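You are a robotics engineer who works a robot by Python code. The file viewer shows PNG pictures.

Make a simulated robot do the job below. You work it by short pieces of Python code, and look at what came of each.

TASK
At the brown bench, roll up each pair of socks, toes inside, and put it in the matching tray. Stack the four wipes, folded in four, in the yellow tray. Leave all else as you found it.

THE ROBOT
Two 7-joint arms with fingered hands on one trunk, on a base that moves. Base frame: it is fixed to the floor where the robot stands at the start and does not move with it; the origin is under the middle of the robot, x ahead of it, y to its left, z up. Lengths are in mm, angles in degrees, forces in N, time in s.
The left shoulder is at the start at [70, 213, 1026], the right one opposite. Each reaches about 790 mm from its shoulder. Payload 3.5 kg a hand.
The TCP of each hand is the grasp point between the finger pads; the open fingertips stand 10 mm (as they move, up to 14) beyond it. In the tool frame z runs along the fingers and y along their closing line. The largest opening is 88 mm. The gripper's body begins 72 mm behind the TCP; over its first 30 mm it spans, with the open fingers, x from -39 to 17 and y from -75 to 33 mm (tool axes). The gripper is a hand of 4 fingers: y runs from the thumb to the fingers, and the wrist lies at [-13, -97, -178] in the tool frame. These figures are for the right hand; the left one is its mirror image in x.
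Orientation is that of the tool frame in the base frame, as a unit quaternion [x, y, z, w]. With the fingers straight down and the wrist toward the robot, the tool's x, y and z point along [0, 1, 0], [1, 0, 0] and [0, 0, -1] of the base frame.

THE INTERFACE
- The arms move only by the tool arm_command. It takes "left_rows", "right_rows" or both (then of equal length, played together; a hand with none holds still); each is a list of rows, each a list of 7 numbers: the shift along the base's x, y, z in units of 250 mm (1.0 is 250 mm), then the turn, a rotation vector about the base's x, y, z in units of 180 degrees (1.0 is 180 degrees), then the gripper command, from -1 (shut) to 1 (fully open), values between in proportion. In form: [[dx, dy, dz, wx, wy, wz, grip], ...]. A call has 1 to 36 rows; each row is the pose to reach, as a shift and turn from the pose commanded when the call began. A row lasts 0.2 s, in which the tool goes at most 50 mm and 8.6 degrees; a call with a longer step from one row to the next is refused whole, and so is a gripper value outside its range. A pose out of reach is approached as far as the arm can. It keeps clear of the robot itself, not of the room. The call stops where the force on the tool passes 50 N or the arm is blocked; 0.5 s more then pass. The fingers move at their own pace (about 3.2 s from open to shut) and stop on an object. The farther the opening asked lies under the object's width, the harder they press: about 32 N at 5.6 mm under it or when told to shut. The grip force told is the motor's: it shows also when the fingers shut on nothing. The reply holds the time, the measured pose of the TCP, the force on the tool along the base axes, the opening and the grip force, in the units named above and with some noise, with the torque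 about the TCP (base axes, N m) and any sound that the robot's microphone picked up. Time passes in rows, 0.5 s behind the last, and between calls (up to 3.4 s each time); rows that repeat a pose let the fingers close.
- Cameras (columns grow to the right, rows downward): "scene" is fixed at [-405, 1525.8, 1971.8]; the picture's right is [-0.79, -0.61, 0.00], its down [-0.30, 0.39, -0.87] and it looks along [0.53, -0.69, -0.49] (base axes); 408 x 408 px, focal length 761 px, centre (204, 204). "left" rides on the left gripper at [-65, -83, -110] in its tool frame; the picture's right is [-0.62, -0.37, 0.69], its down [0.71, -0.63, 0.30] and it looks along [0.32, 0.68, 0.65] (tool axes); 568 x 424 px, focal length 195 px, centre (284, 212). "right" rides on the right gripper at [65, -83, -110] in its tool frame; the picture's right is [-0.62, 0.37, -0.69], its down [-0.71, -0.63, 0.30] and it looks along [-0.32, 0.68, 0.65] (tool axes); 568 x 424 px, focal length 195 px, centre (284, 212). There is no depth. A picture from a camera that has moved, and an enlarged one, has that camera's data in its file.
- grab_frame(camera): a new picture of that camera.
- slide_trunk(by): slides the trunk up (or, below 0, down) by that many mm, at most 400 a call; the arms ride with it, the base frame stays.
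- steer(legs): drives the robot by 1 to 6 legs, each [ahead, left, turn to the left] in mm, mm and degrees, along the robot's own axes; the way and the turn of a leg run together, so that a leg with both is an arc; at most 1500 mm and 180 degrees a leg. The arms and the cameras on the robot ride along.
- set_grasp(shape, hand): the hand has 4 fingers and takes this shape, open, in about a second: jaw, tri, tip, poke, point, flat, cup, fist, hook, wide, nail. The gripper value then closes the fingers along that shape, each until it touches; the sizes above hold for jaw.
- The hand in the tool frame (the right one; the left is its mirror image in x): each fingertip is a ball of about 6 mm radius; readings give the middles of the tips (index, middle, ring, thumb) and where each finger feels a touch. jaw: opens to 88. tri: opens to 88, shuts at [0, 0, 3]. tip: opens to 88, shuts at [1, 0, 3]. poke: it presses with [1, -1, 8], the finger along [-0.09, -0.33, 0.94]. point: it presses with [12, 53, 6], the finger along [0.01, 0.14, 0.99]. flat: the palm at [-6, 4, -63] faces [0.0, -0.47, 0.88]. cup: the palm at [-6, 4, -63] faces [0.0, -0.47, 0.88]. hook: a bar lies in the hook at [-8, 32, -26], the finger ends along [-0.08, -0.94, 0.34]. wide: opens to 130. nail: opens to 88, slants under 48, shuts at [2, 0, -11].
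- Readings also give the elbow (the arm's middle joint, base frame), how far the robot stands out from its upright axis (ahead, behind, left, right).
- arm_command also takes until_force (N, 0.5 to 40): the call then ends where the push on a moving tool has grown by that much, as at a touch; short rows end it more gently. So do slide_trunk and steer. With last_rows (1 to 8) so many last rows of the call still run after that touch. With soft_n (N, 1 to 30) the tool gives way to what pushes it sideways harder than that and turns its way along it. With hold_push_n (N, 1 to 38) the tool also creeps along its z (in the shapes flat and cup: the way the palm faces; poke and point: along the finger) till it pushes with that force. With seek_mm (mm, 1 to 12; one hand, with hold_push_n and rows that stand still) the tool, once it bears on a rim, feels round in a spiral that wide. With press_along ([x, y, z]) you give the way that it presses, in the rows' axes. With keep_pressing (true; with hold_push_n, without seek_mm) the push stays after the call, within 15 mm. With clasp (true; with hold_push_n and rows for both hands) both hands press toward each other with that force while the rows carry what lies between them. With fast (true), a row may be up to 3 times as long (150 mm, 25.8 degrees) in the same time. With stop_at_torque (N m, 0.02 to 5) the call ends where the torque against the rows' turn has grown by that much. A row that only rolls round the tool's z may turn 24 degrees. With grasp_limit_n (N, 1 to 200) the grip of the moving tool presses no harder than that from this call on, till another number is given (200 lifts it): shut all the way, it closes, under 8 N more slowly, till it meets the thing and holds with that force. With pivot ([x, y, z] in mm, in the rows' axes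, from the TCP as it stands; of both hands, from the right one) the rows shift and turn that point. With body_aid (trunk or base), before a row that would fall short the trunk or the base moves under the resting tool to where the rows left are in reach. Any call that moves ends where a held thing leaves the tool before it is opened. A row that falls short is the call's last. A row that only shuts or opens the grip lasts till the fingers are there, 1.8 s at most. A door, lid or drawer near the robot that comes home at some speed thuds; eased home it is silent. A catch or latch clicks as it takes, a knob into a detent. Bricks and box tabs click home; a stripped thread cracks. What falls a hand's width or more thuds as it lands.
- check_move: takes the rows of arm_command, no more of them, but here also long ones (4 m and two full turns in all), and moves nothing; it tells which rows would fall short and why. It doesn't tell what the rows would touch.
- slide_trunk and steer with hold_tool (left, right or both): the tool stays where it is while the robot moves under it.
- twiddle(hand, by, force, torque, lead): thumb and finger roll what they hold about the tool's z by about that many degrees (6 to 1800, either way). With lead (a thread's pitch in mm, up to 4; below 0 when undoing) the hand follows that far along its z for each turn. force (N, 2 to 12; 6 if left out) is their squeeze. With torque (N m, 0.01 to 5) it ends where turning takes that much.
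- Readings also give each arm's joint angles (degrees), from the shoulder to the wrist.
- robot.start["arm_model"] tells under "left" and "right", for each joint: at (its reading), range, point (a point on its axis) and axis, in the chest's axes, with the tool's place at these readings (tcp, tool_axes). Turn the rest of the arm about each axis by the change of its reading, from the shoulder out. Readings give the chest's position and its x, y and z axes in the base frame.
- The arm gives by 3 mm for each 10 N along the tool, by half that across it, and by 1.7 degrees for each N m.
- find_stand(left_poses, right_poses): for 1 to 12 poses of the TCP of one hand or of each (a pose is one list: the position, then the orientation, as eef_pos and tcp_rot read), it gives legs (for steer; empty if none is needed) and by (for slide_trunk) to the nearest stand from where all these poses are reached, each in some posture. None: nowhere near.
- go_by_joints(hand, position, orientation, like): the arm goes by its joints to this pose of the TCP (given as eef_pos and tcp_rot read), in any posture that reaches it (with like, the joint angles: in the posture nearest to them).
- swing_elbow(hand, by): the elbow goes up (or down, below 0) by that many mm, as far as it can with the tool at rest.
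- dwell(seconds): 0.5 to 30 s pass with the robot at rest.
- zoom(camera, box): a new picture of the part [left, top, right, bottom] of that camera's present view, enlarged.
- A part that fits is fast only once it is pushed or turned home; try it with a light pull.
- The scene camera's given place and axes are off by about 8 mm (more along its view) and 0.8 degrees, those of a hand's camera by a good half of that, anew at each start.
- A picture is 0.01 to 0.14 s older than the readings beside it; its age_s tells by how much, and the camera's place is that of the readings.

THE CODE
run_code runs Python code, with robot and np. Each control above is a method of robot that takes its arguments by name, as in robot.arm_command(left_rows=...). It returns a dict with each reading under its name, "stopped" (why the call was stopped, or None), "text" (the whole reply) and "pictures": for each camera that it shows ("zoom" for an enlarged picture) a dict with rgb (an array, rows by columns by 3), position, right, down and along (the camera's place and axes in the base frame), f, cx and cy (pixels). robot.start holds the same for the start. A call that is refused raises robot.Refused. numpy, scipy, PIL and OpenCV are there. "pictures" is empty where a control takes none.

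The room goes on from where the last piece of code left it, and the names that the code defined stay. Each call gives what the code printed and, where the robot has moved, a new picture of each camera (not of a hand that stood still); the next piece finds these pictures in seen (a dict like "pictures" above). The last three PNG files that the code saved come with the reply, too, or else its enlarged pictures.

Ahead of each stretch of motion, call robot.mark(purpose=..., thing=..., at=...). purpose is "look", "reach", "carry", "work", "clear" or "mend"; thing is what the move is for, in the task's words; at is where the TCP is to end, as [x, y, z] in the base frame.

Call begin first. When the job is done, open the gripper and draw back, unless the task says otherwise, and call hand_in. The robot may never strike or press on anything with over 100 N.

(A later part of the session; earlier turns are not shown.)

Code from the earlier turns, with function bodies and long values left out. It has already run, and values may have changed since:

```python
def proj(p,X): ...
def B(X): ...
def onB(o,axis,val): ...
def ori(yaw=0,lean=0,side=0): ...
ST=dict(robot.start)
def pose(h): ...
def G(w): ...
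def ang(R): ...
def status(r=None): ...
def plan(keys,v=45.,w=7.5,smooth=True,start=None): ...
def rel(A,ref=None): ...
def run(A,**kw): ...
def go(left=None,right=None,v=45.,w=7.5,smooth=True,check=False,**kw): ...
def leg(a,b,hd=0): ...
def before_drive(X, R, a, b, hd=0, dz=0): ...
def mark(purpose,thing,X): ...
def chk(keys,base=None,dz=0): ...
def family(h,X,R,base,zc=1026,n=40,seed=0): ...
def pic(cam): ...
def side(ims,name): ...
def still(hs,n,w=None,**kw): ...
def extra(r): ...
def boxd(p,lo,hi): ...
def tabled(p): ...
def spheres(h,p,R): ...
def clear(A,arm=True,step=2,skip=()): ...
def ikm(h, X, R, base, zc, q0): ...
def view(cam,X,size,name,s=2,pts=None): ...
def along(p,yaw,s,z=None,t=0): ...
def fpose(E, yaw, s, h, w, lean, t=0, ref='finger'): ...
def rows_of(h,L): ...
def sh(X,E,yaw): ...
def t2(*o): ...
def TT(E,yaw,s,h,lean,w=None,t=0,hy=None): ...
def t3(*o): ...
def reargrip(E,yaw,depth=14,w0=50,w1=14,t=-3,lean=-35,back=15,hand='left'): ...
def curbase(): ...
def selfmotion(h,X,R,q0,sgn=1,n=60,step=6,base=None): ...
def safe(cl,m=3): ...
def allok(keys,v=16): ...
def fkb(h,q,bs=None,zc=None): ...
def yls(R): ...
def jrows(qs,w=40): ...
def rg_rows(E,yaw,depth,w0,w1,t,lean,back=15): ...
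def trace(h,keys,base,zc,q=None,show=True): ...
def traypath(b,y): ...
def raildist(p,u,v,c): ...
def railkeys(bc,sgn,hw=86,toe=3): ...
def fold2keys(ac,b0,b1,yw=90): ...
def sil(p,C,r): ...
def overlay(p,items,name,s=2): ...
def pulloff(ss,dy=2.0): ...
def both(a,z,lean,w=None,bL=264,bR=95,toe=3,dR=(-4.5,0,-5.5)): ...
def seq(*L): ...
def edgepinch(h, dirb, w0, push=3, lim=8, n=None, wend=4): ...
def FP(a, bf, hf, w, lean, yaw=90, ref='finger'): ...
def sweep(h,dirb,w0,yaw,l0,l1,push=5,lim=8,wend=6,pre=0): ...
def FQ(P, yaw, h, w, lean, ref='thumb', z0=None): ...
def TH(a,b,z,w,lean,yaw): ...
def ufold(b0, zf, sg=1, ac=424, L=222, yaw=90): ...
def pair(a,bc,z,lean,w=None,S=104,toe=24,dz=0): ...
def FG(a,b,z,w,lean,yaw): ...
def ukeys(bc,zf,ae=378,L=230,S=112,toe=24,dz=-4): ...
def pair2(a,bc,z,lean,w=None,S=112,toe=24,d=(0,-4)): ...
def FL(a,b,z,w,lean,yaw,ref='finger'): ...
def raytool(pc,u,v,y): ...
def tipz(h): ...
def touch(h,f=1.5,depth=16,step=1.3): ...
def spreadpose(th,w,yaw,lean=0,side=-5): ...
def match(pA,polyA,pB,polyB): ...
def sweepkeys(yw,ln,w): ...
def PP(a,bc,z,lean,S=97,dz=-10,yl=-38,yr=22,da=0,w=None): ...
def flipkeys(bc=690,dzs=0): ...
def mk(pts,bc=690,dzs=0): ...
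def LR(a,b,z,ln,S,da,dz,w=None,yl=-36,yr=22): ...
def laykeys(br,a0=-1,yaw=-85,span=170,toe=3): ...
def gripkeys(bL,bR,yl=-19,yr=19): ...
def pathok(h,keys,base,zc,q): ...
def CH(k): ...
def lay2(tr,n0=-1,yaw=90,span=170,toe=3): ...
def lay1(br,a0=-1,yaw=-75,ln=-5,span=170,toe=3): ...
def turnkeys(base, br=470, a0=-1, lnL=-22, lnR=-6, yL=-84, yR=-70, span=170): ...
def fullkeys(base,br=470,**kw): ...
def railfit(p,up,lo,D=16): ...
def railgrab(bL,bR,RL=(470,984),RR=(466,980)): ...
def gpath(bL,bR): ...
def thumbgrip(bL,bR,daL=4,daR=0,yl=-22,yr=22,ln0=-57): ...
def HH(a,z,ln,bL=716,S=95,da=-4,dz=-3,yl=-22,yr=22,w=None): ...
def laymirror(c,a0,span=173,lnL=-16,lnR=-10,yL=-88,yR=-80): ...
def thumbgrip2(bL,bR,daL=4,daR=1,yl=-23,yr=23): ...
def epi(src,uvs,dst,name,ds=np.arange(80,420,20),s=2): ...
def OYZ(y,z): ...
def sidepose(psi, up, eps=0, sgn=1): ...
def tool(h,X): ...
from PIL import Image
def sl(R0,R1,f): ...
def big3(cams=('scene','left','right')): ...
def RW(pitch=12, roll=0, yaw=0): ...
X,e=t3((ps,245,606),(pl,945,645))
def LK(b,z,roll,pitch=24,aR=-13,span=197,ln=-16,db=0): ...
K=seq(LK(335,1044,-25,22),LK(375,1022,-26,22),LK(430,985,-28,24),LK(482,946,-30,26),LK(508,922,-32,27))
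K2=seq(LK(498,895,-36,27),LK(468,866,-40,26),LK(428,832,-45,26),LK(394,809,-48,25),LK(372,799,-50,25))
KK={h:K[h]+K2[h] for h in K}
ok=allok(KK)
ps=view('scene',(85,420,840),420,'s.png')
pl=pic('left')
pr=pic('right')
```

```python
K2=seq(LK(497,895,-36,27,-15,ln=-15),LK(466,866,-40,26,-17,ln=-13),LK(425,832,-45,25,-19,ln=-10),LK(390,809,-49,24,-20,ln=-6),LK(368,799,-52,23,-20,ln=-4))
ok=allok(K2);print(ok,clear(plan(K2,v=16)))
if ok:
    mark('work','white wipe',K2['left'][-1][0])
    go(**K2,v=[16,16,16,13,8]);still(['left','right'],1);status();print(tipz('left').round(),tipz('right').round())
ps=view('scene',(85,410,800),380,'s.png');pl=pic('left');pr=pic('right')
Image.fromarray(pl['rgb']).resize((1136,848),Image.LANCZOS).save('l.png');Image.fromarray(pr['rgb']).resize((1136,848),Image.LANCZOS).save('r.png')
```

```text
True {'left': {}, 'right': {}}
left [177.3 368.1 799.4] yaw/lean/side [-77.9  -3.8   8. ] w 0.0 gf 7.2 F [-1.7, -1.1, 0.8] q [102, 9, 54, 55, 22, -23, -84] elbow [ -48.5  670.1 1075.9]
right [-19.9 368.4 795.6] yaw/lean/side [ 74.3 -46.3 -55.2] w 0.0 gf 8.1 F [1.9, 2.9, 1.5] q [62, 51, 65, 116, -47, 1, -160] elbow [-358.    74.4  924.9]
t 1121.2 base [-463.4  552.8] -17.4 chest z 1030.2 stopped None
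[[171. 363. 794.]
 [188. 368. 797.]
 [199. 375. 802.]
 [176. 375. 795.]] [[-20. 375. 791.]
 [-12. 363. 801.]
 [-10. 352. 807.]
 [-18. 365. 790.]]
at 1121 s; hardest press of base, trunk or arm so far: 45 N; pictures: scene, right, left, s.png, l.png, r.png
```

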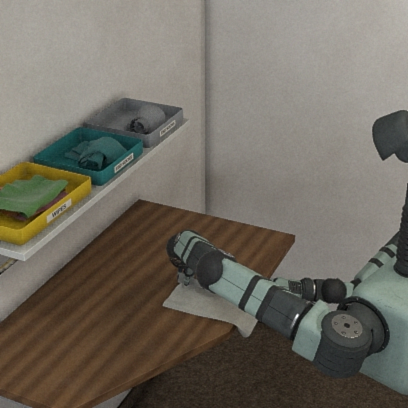

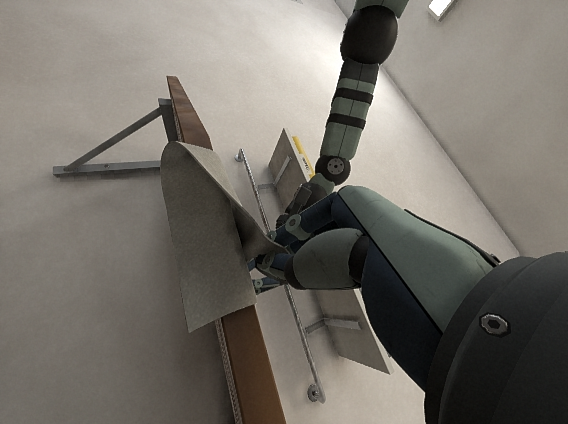

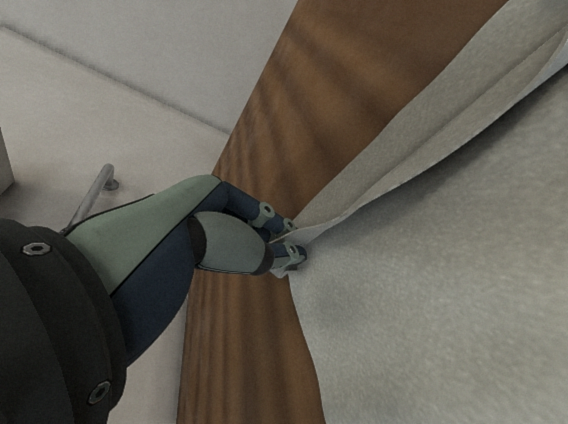

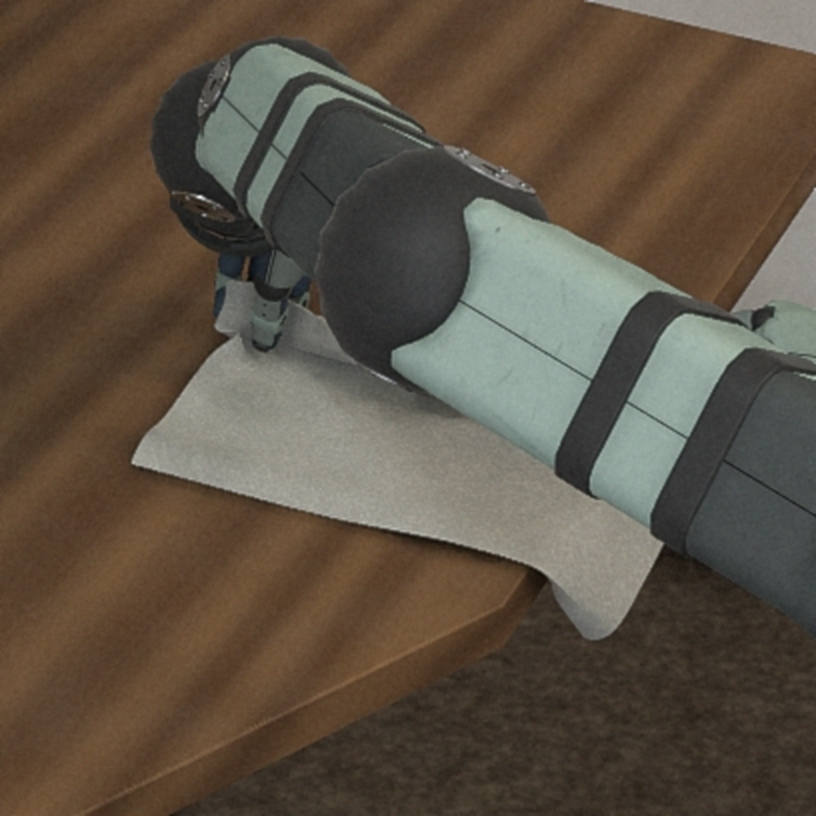

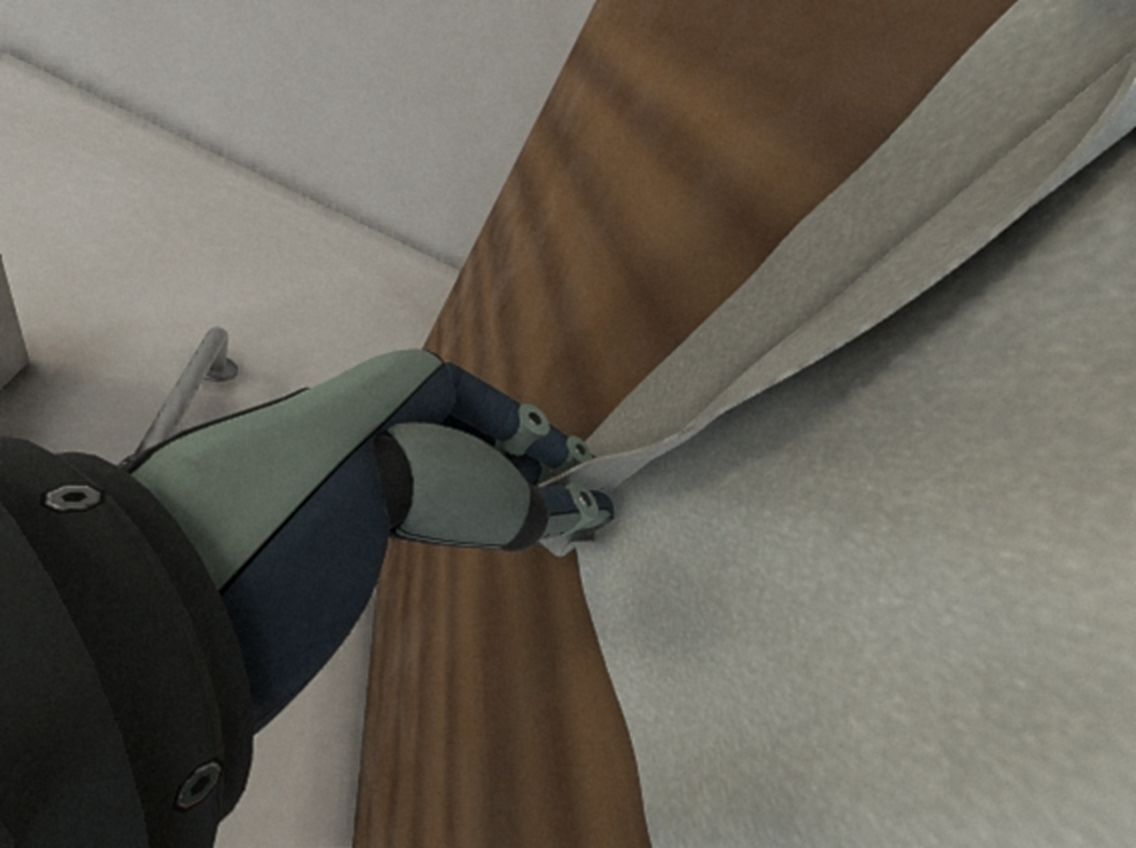

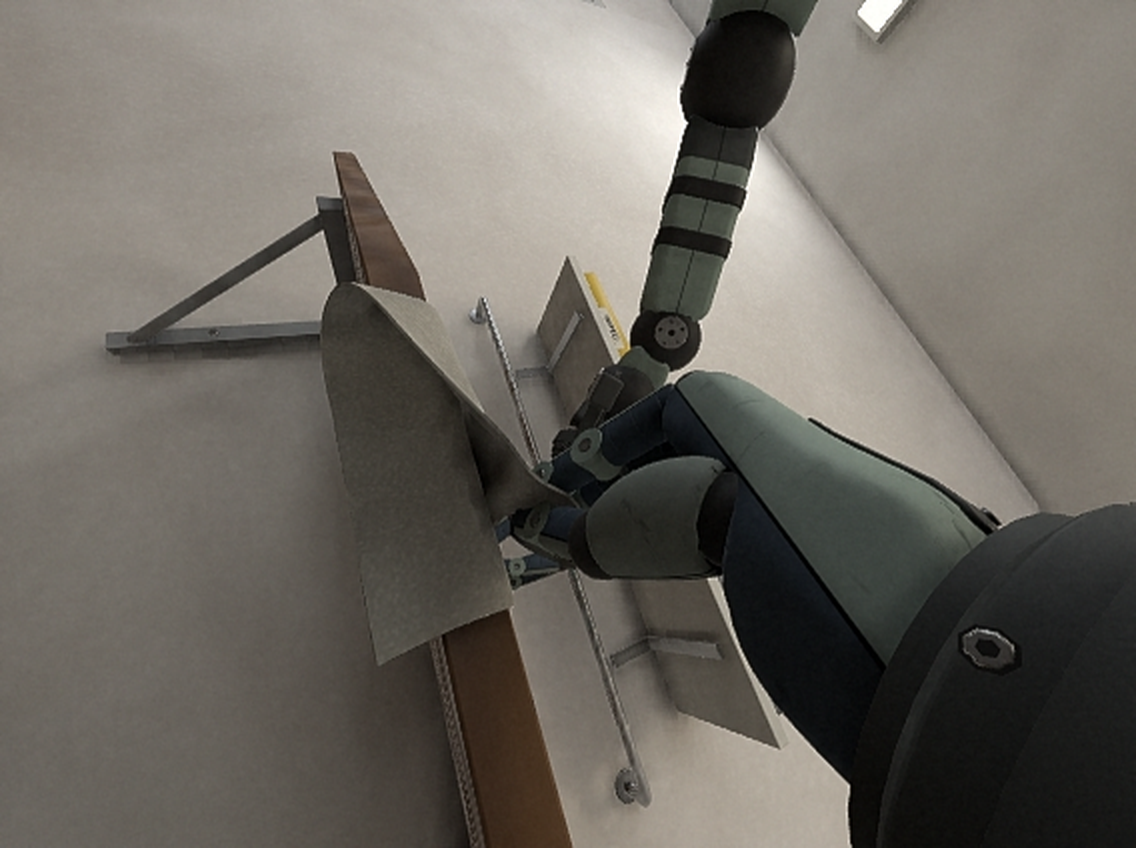

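```python
for uv in[(133,462),(330,520),(545,572),(150,428),(232,340)]: print('s',uv,onB((ps,uv[0]/2,uv[1]/2),2,788))
for uv in[(590,440),(760,268),(880,148),(1015,0)]: print('hem',uv,onB((pl,uv[0]/2,uv[1]/2),2,785))
for uv in[(690,430),(900,240),(1120,62)]: print('flap root',uv,onB((pl,uv[0]/2,uv[1]/2),2,792))
for uv in[(577,560),(605,670),(650,846)]: print('far',uv,onB((pl,uv[0]/2,uv[1]/2),2,788))
for uv in[(510,608),(442,635),(424,298)]: print('r edge',uv,onB((pr,uv[0]/2,uv[1]/2),0,-4))
for uv in[(378,665),(352,500),(325,340),(345,283)]: print('r tip',uv,onB((pr,uv[0]/2,uv[1]/2),0,-25))
X,e=t3((ps,595,640),(pr,340,285));print(X,e)
```

```text
s (133, 462) [191.7 484.9 788. ]
s (330, 520) [ 90.8 485.7 788. ]
s (545, 572) [-11.8 479.2 788. ]
s (150, 428) [196.7 458.4 788. ]
s (232, 340) [193.6 379.4 788. ]
hem (590, 440) [177.6 337.1 785. ]
hem (760, 268) [ 85.2 334.2 785. ]
hem (880, 148) [ 46.1 333.4 785. ]
hem (1015, 0) [ 12.7 329.7 785. ]
flap root (690, 430) [129.7 370.6 792. ]
flap root (900, 240) [ 61.7 365.8 792. ]
flap root (1120, 62) [ 24.4 366.5 792. ]
far (577, 560) [201.  382.9 788. ]
far (605, 670) [199.8 422.2 788. ]
far (650, 846) [198.3 464.6 788. ]
r edge (510, 608) [ -4.  342.2 780.4]
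r edge (442, 635) [ -4.  342.1 756.2]
r edge (424, 298) [ -4.  488.  779.4]
r tip (378, 665) [-25.  341.6 738.2]
r tip (352, 500) [-25.  389.3 738.1]
r tip (325, 340) [-25.  451.3 737.4]
r tip (345, 283) [-25.  478.3 747.2]
[-32.8 468.4 746.8] [1.5, 1.5]
at 1121 s; hardest press of base, trunk or arm so far: 45 N; pictures: none, as the robot has not moved
```

```python
Rr=RW(23,-56,11)
K={'left':[((179,361,799),ori(-78,0,6),0),TH(178,366,797,15,-6,-78),TH(179,353,797,21,-14,-78),TH(180,335,798,21,-22,-78),TH(178,330,826,30,-16,-78)],
   'right':[((-21,361,795),Rr,0),((-21,361,795),Rr,15),((-27,357,796),Rr,24),((-52,351,804),RW(25,-50,11),30),((-90,345,830),RW(30,-42,11),40)]}
ok=allok(K,v=8);print(ok,clear(plan(K,v=8)))
if ok:
    mark('clear','white wipe',K['left'][-1][0])
    go(left=K['left'][:1],right=K['right'][:1],v=5)
    go(left=K['left'][1:],right=K['right'][1:],v=[3,6,9,14],w=3.5);status()
ps=view('scene',(85,410,800),380,'s.png');pl=pic('left');pr=pic('right')
Image.fromarray(pl['rgb']).resize((1136,848),Image.LANCZOS).save('l.png');Image.fromarray(pr['rgb']).resize((1136,848),Image.LANCZOS).save('r.png')
```

```text
True {'left': {}, 'right': {}}
left [182.2 310.2 835.2] yaw/lean/side [-78.1 -16.2   0.4] w 29.2 gf 0.1 F [-0.4, -0.6, -0.7] q [96, 4, 60, 39, 14, -33, -80] elbow [ -53.   643.5 1048.8]
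right [-90.7 344.1 829.3] yaw/lean/side [ 76.4 -35.6 -51.8] w 38.0 gf 0.1 F [0.9, 2.7, 1.4] q [74, 72, 62, 135, -29, 2, -164] elbow [-438.4   39.   983.9]
t 1126.1 base [-463.4  552.8] -17.4 chest z 1030.0 stopped None
at 1126 s; hardest press of base, trunk or arm so far: 45 N; pictures: scene, right, left, s.png, l.png, r.png
```

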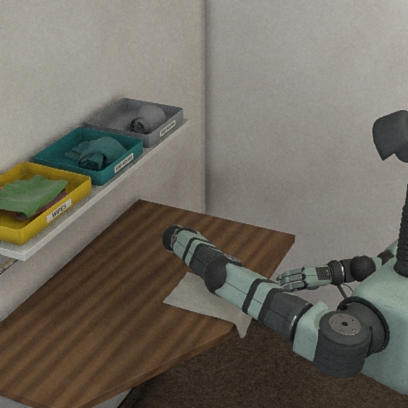

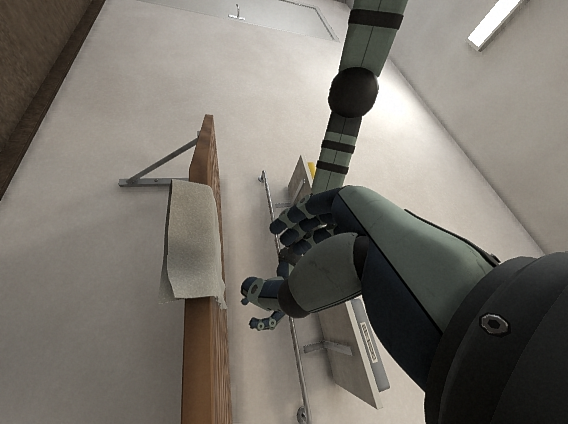

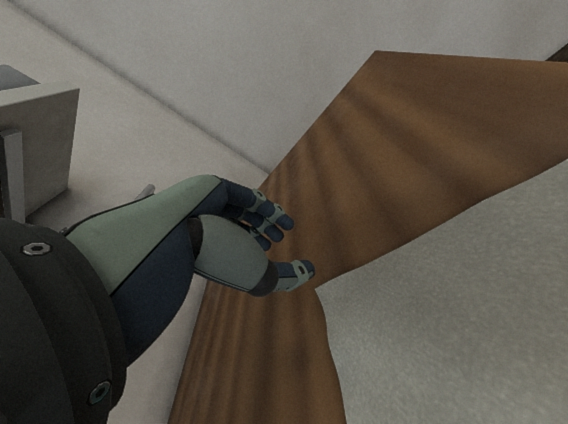

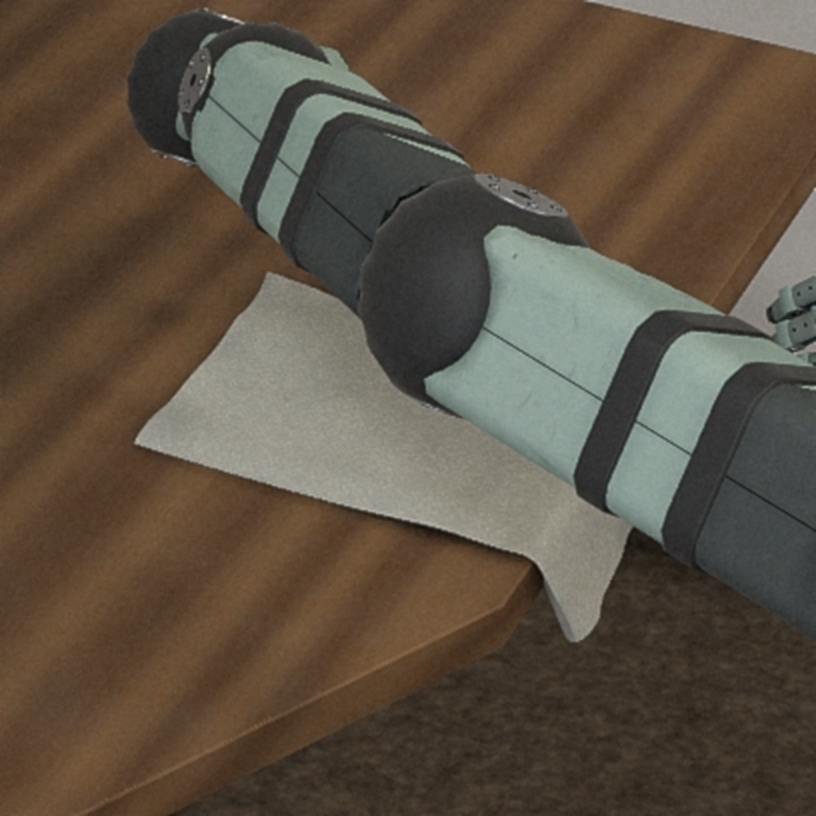

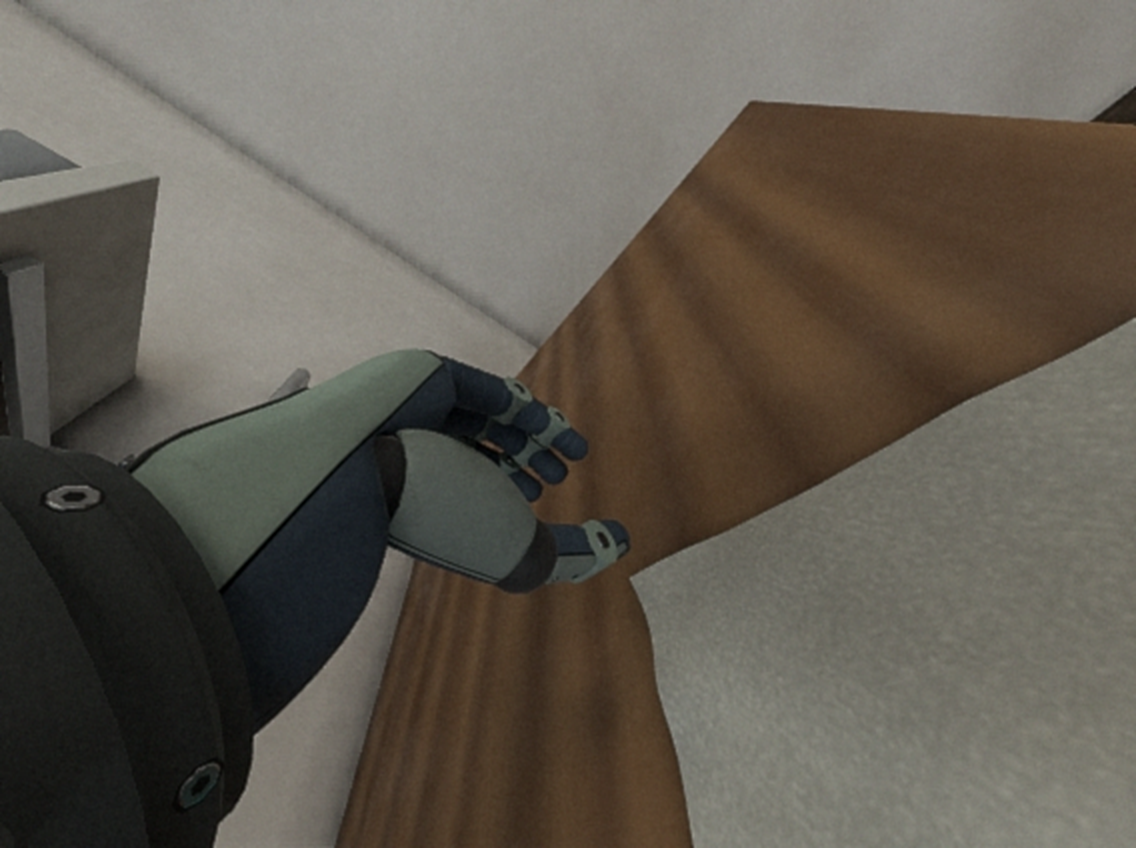

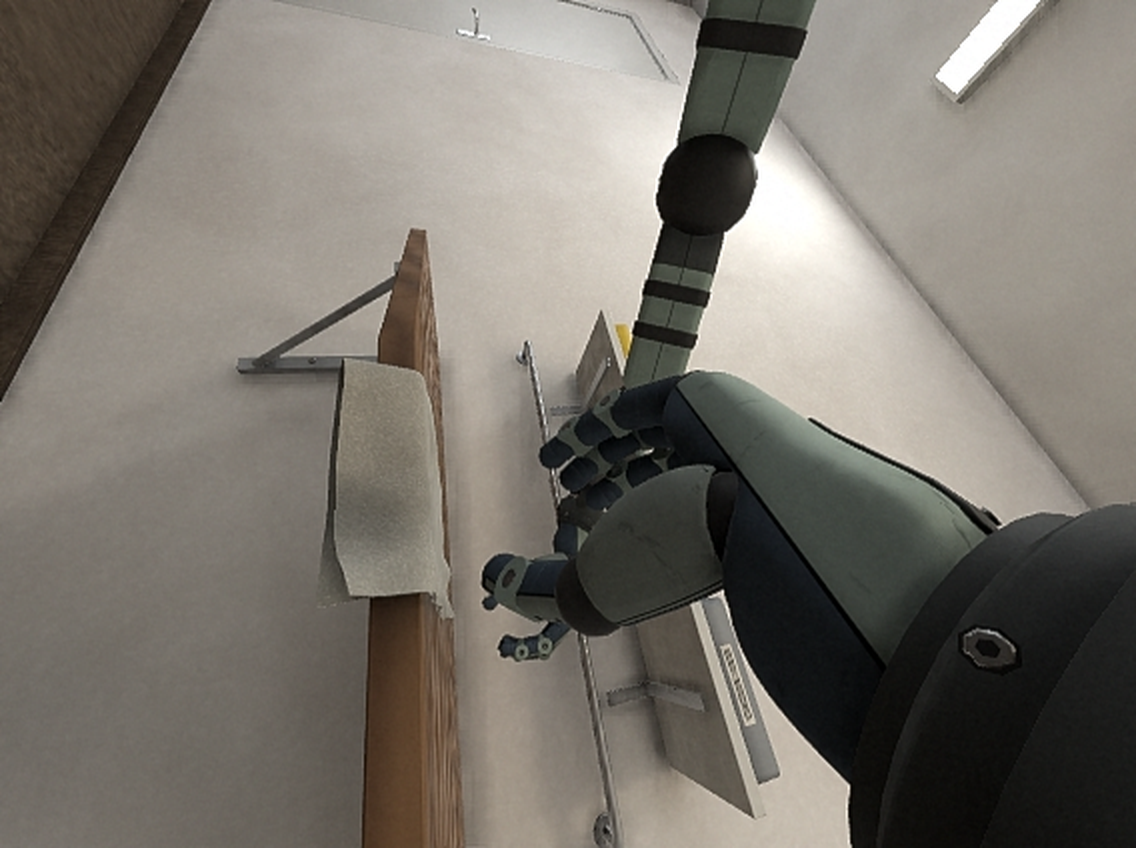

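```python
for uv in[(135,442),(330,505),(535,560),(268,272),(215,345)]: print('s',uv,onB((ps,uv[0]/2,uv[1]/2),2,788))
for uv in[(630,577),(800,492),(970,398),(1135,318),(655,660),(692,846)]: print('l',uv,onB((pl,uv[0]/2,uv[1]/2),2,787))
print(t3((ps,268,272),(pl,630,577)),t3((ps,578,641),(pr,344,360)))
pr2=view('right',(-10,410,765),200,'r.png')
```

```text
s (135, 442) [198. 471. 788.]
s (330, 505) [ 95.5 475.7 788. ]
s (535, 560) [ -4.5 473.2 788. ]
s (268, 272) [203.3 320.6 788. ]
s (215, 345) [199.1 386.5 788. ]
l (630, 577) [205.6 318.8 787. ]
l (800, 492) [125.3 322.4 787. ]
l (970, 398) [ 74.2 322.3 787. ]
l (1135, 318) [ 42.  324.7 787. ]
l (655, 660) [200.4 353.7 787. ]
l (692, 846) [199.7 401.2 787. ]
(array([204.1, 319.8, 787.9]), [0.6, 0.6]) (array([-25.3, 468.9, 743.1]), [2.3, 2.3])
at 1126 s; hardest press of base, trunk or arm so far: 45 N; pictures: r.png
```

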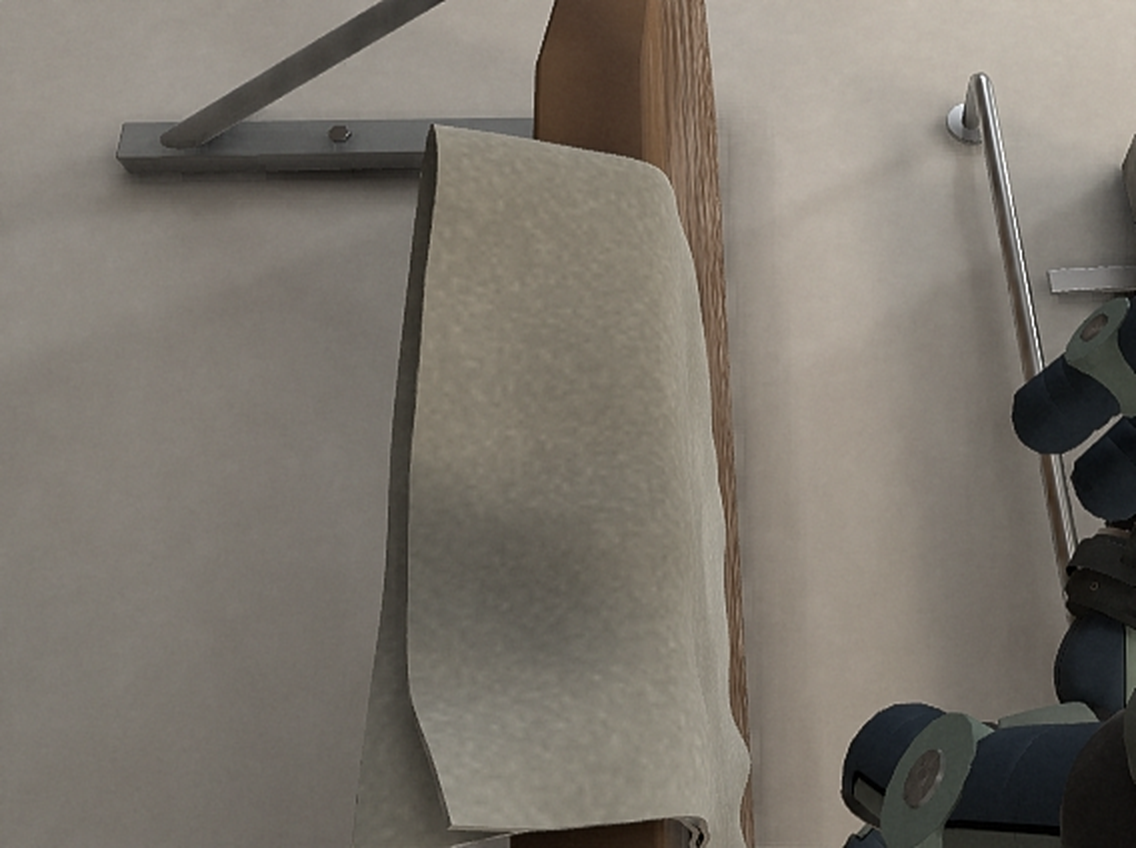

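```python
k=TH(186,327,797,30,-16,-78)
K={'left':[k]}
if allok(K):
    mark('mend','white wipe',TH(186,343,791,30,-16,-78)[0])
    go(**K,v=12);touch('left',1.5,12,1.3)
    p=B(pose('left')[0])
    go(left=[(tuple(p+[-3,16,0.3]),None,None)],v=4);print(ST['left_contact_force'],tipz('left').round())
ps=view('scene',(85,410,800),380,'s.png');pl=pic('left')
Image.fromarray(pl['rgb']).resize((1136,848),Image.LANCZOS).save('l.png');pr2=view('right',(-10,400,765),230,'r.png')
```

```text
STOP: stopped in row 6 (left hand): the force on the tool changed by as much as was asked; the commanded pose now lies on the row's line, as far along as the tool got
left [190.1 307.1 800.9] [-0.3, -0.6, 0.3] [803.4 803.2 806.4 792.9]
[-0.7, -1.1, 0.7] [[186. 302. 804.]
 [200. 306. 804.]
 [214. 309. 807.]
 [183. 343. 793.]]
at 1130 s; hardest press of base, trunk or arm so far: 45 N; pictures: scene, left, s.png, l.png, r.png
```

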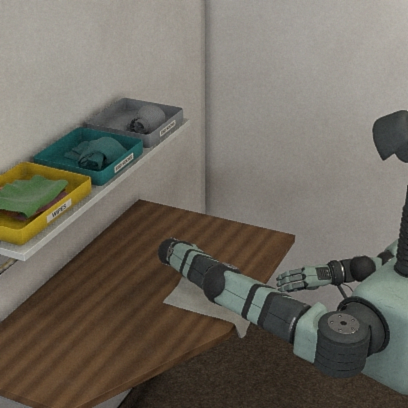

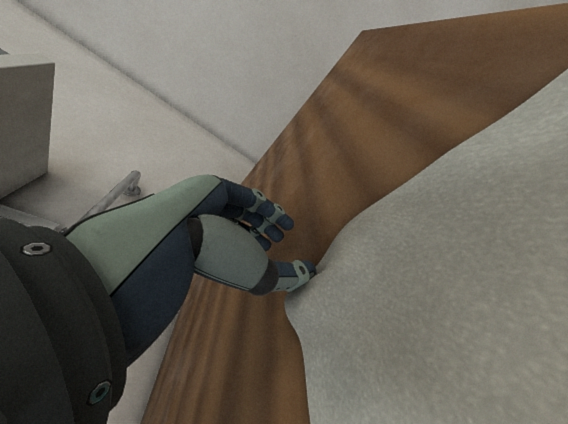

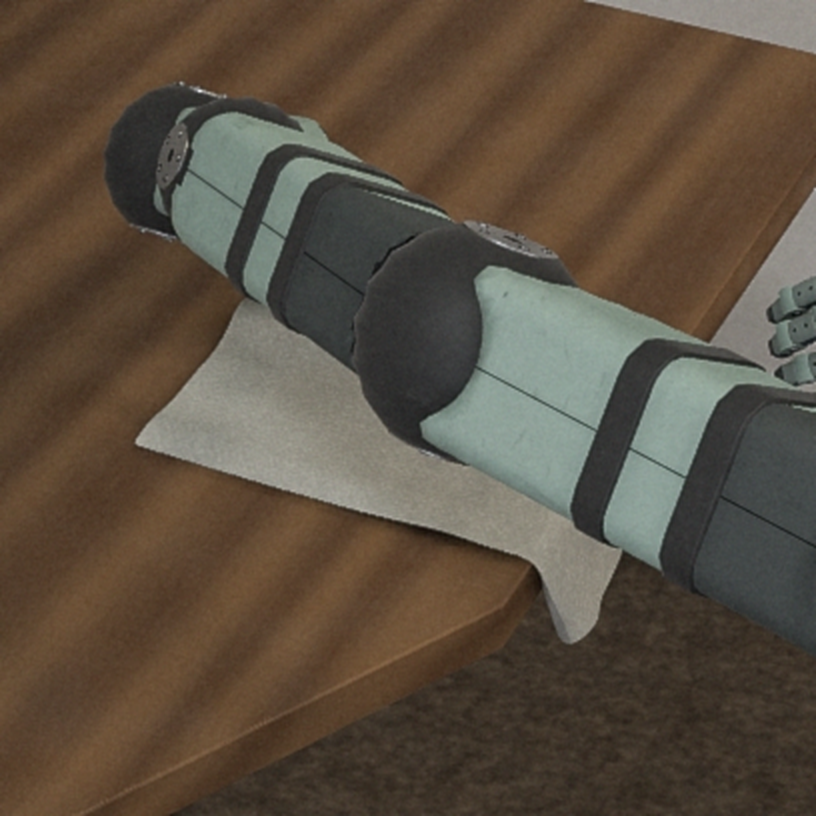

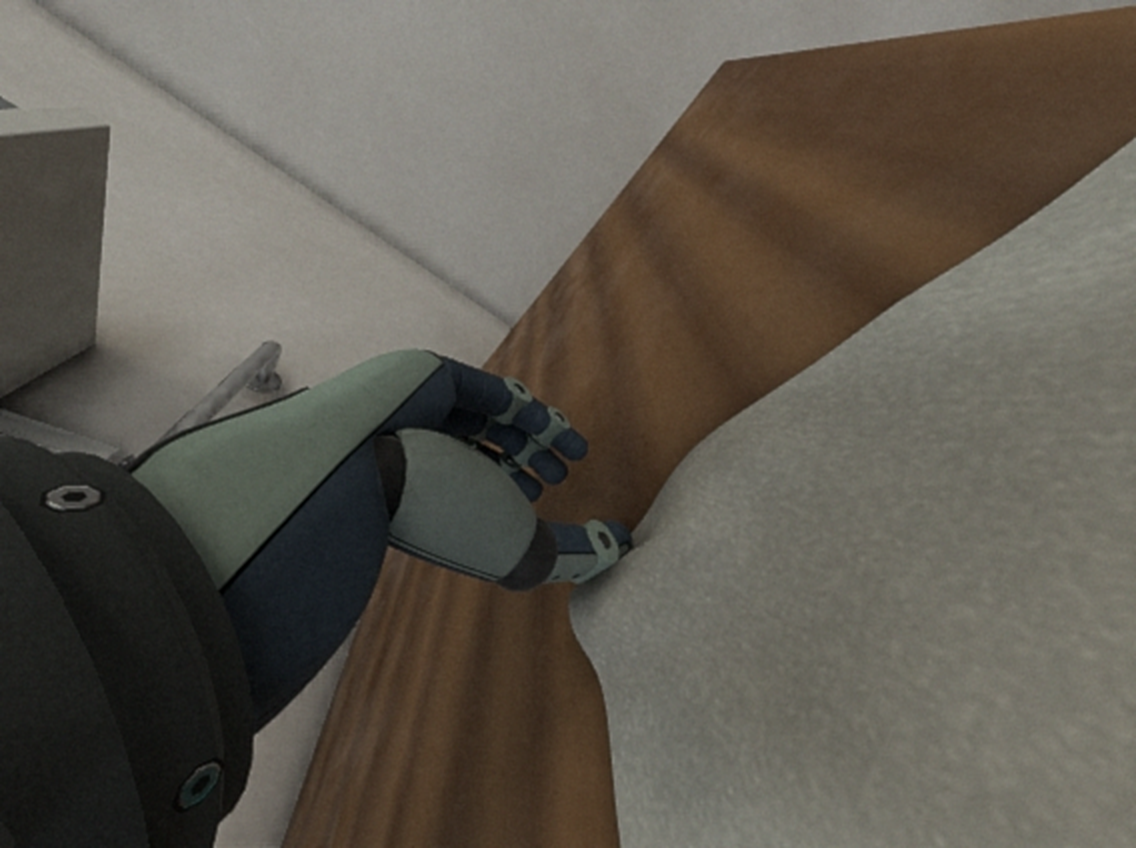

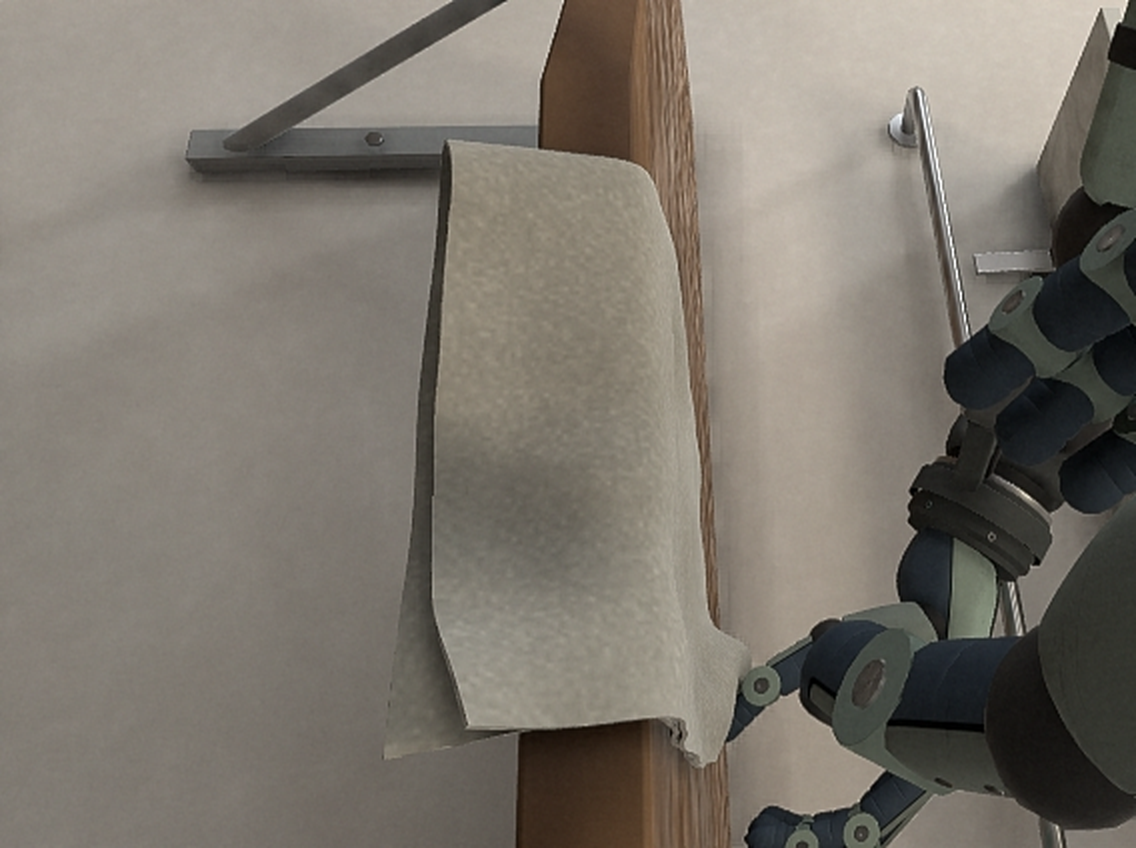

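```python
K={'left':[TH(183,341,815,30,-20,-78),TH(180,385,826,30,-24,-78),TH(178,420,815,30,-26,-78),TH(178,422,801,30,-26,-78)]}
if allok(K):
    mark('work','white wipe',TH(194,422,793,30,-26,-78)[0])
    go(**K,v=[12,20,18,9]);touch('left',2,14,1.3)
    p=B(pose('left')[0])
    go(left=[(tuple(p+[16,0,0]),None,None)],v=3,hold_push_n=3,press_along=[0,0,-1]);print(ST['left_contact_force'],tipz('left').round())
ps=view('scene',(85,410,800),380,'s.png');pl=pic('left')
Image.fromarray(pl['rgb']).resize((1136,848),Image.LANCZOS).save('l.png');pr2=view('right',(-10,400,765),230,'r.png')
```

```text
STOP: stopped in row 9 (left hand): the force on the tool changed by as much as was asked; the commanded pose now lies on the row's line, as far along as the tool got
left [181.3 405.2 804.6] [-0.7, 0.0, 0.7] [810.7 810.3 813.6 792.8]
[-1.8, -1.1, 3.0] [[196. 384. 810.]
 [210. 388. 809.]
 [224. 392. 813.]
 [193. 423. 793.]]
at 1137 s; hardest press of base, trunk or arm so far: 45 N; pictures: scene, left, s.png, l.png, r.png
```

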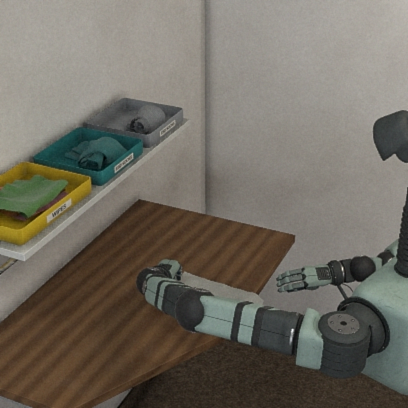

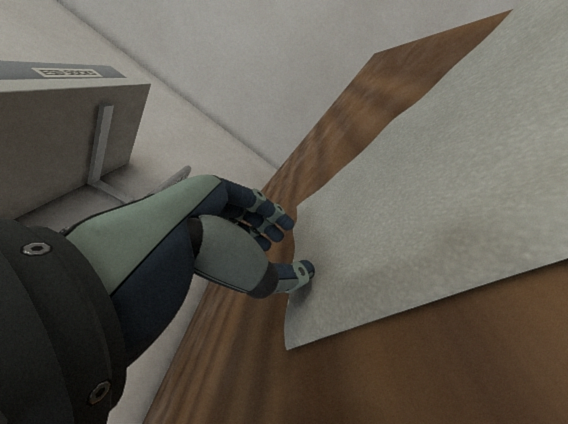

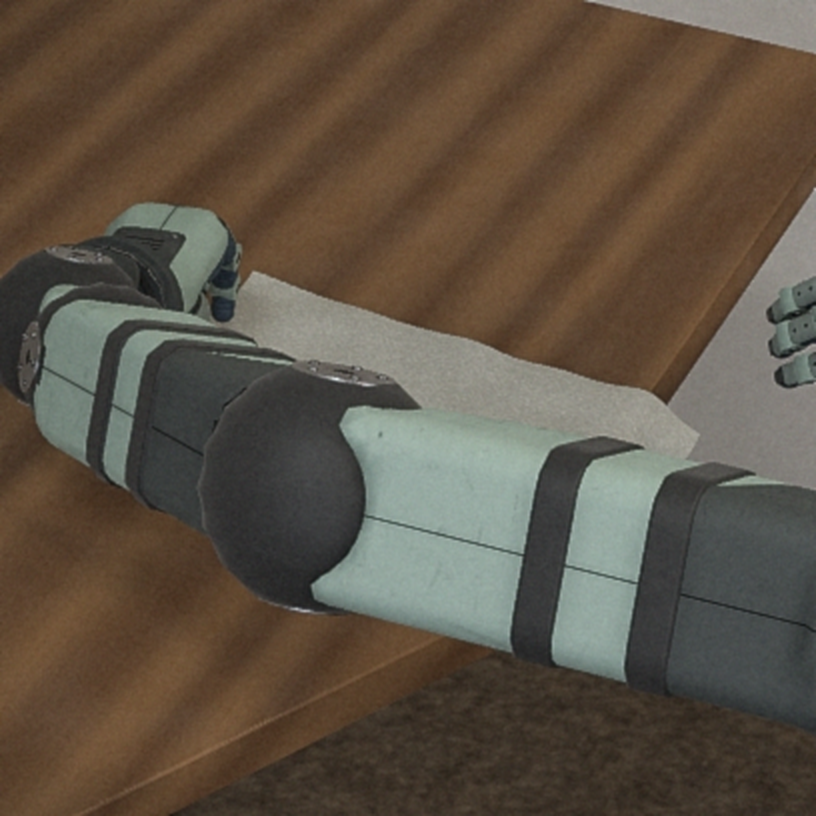

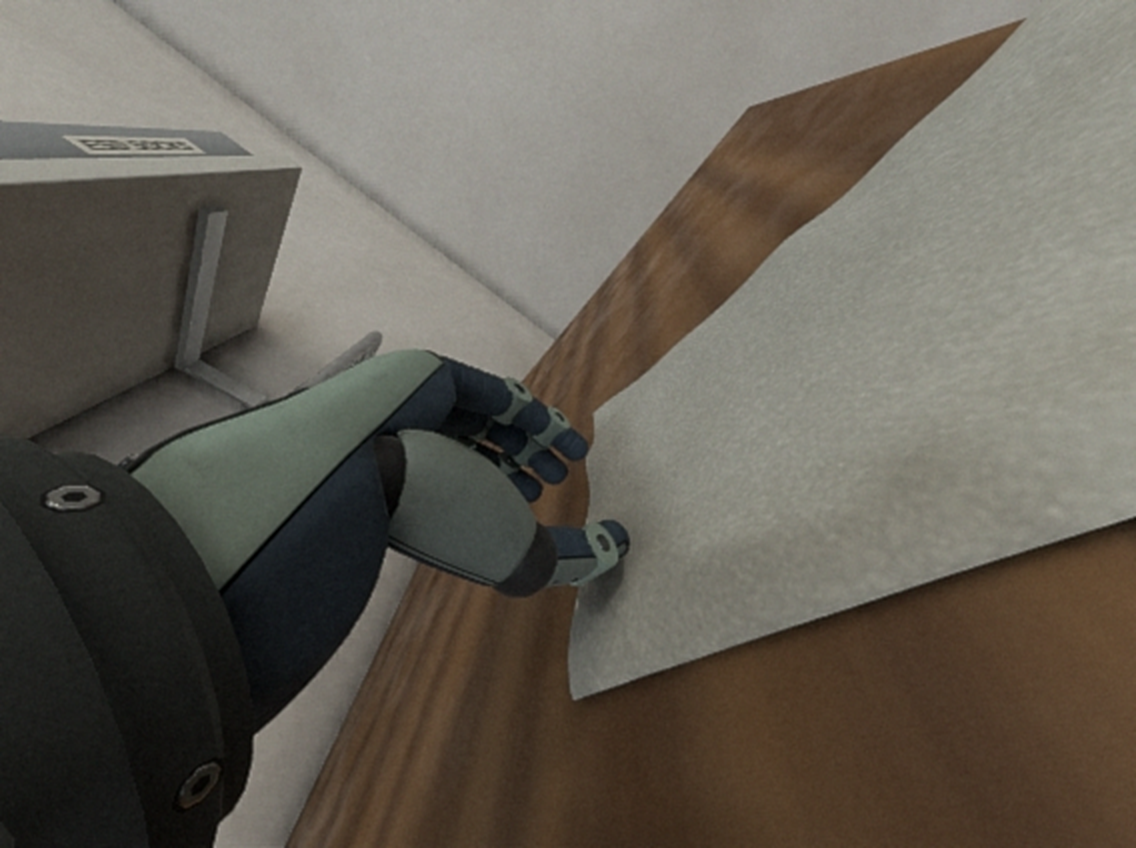

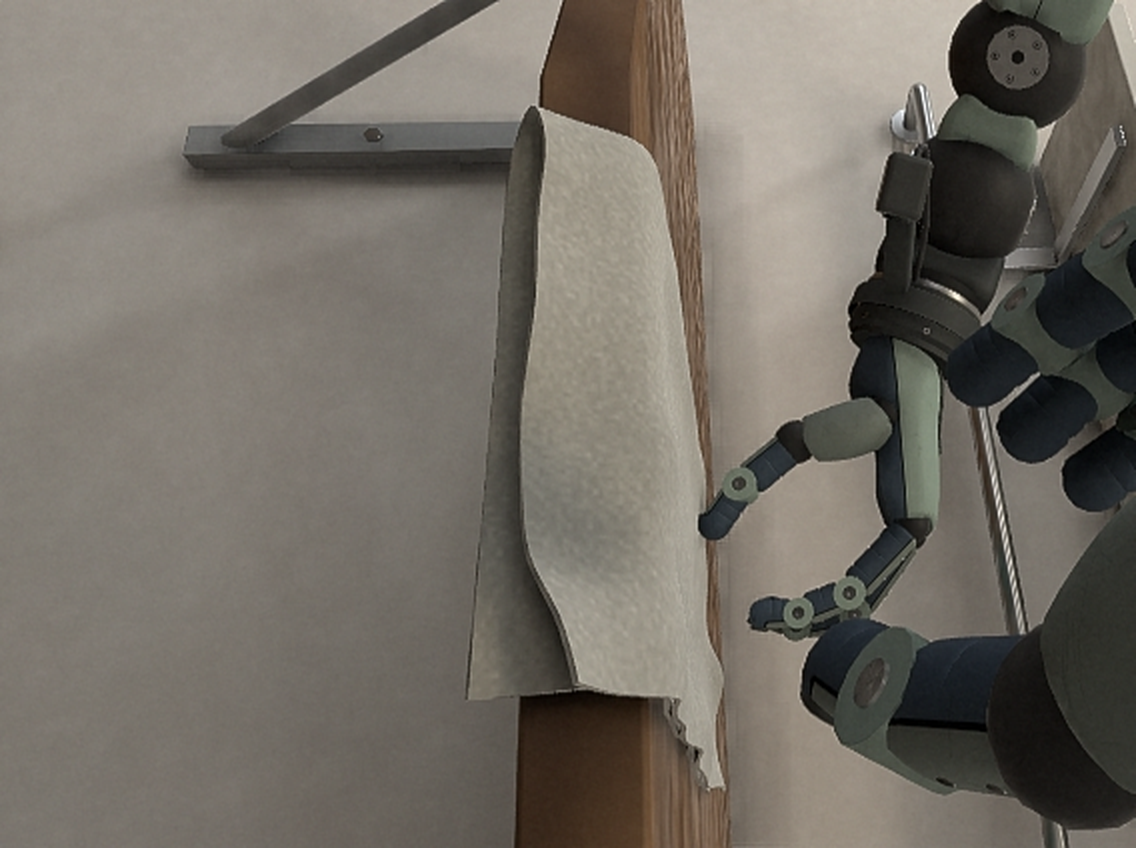

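```python
print('upper hem corner',t3((ps,698,436),(pr2,578,686)))
for uv in[(253,272),(460,338),(645,388)]: print('s',uv,onB((ps,uv[0]/2,uv[1]/2),2,788))
for uv in[(594,413),(785,240),(1025,18),(575,699),(1135,518)]: print('l',uv,onB((pl,uv[0]/2,uv[1]/2),2,787))
for a in(-22,-30):
    for uv in[(468,698),(533,107)]: print('r',uv,onB((pr2,uv[0]/2,uv[1]/2),0,a))
for uv in[(640,140),(645,698)]: print('r edge',uv,onB((pr2,uv[0]/2,uv[1]/2),0,-3))
```

```text
upper hem corner (array([-31. , 339.9, 772.1]), [1.9, 1.9])
s (253, 272) [210.  323.7 788. ]
s (460, 338) [ 94.9 331.9 788. ]
s (645, 388) [ -0.9 332.3 788. ]
l (594, 413) [214.4 311.7 787. ]
l (785, 240) [ 87.2 318.6 787. ]
l (1025, 18) [  2.  320.4 787. ]
l (575, 699) [214.8 463.7 787. ]
l (1135, 518) [ 96.5 469.  787. ]
r (468, 698) [-22.  343.5 750.5]
r (533, 107) [-22.  481.3 757.2]
r (468, 698) [-30.  342.1 752.5]
r (533, 107) [-30.  474.7 758.9]
r edge (640, 140) [ -3.  485.1 780.1]
r edge (645, 698) [ -3.  341.2 778.9]
at 1137 s; hardest press of base, trunk or arm so far: 45 N; pictures: none, as the robot has not moved
```

```python
bL,bR=460,361
tg=thumbgrip2(bL,bR);g0=gpath(bL,bR)
KG={h:[g0[h][0]]+tg[h]+g0[h][-2:] for h in tg}
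cb=(-463.4,552.8,-17.4)
for base in[cb,(-500,530,-12),(-550,500,-7),(-540,470,-5)]:
    print(base,[(h,)+tuple(pathok(h,KG[h],base,1030,np.array([110,40,70,110,30,0,-30.]))[:2]) for h in KG])
pre={'left':[TH(192,423,825,34,-26,-78),((110,450,880),ori(-48,-32),55)],'right':[((-80,346,845),RW(38,-48,11),50),((-45,350,872),sl(RW(38,-48,11),ori(19,-35),.55),60)]}
KK={h:pre[h]+KG[h] for h in KG}
print(allok(KK,v=25))
```

```text
(-463.4, 552.8, -17.4) [('left', 65.6, np.float64(3.0)), ('right', 0, np.float64(11.0))]
(-500, 530, -12) [('left', 41.4, np.float64(3.0)), ('right', 0, np.float64(14.0))]
(-550, 500, -7) [('left', 0, np.float64(12.0)), ('right', 0, np.float64(20.0))]
(-540, 470, -5) [('left', 0.1, np.float64(8.0)), ('right', 0, np.float64(17.0))]
True
at 1137 s; hardest press of base, trunk or arm so far: 45 N; pictures: scene
```

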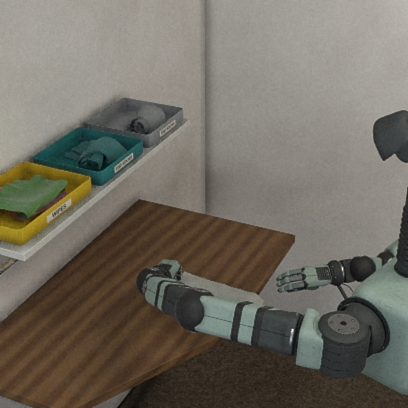

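```python
A=plan(KK,v=25)
for h in A:
    e,mm,q,Q=pathok(h,[(B(p),R) for p,R,g in A[h]],cb,1030,ST[h+'_joint angles'])
    print(h,e,mm)
    for (p,R,g),q in list(zip(A[h],Q))[::2]: print('  ',B(p).round(),q.astype(int))
print(chk(KK))
```

```text
left 65.1 3.0
   [196. 404. 830.] [ 95  25  60  59   0 -29 -84]
   [176. 417. 861.] [102  35  61  82   3  -7 -80]
   [136. 440. 877.] [106  44  61 104   6  16 -75]
   [ 90. 455. 879.] [108  46  62 121  12  43 -65]
   [ 42. 463. 872.] [107  29  71 131  70  66  -3]
   [ -5. 460. 860.] [134 -20  43 135  81  47  71]
   [-32. 449. 836.] [130 -20  43 135  81  52  69]
   [-27. 451. 792.] [119 -20  35 128  81  64  67]
   [ 11. 453. 793.] [116 -20  29 122  81  68  68]
   [  4. 456. 803.] [121 -20  35 128  81  58  68]
   [  7. 459. 820.] [125 -16  39 130  78  53  62]
   [ 21. 460. 866.] [133  -6  44 132  68  49  45]
   [ 33. 460. 911.] [140   4  48 131  61  43  30]
   [ 44. 460. 958.] [146  12  50 129  55  36  16]
   [  55.  460. 1006.] [151  18  52 126  51  28   6]
right 0 6.0
   [-83. 346. 841.] [  78   71   64  137  -23    9 -153]
   [-68. 348. 859.] [  83   69   66  138  -17   19 -137]
   [-55. 349. 870.] [  87   67   68  138  -13   26 -125]
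   [-34. 351. 872.] [  89   62   70  135   -8   32 -110]
   [ -1. 353. 869.] [ 91  56  72 129  -1  35 -96]
   [  0. 361. 860.] [ 89  54  72 129  -3  37 -93]
   [-35. 372. 833.] [  75   57   69  133  -26   33 -117]
   [-30. 370. 789.] [  62   52   67  123  -45   19 -129]
   [  8. 368. 790.] [  64   48   69  115  -42   17 -123]
   [  1. 365. 800.] [  77   52   70  122  -16   30 -107]
   [  5. 362. 818.] [ 87  51  73 123   4  33 -90]
   [ 20. 361. 865.] [ 94  50  77 123  15  31 -79]
   [ 33. 361. 911.] [101  48  80 120  24  27 -70]
   [ 45. 361. 959.] [107  46  83 116  31  20 -65]
   [  55.  361. 1007.] [112  44  86 111  36  13 -62]
every row is in reach
at 1137 s; hardest press of base, trunk or arm so far: 45 N; pictures: scene
```

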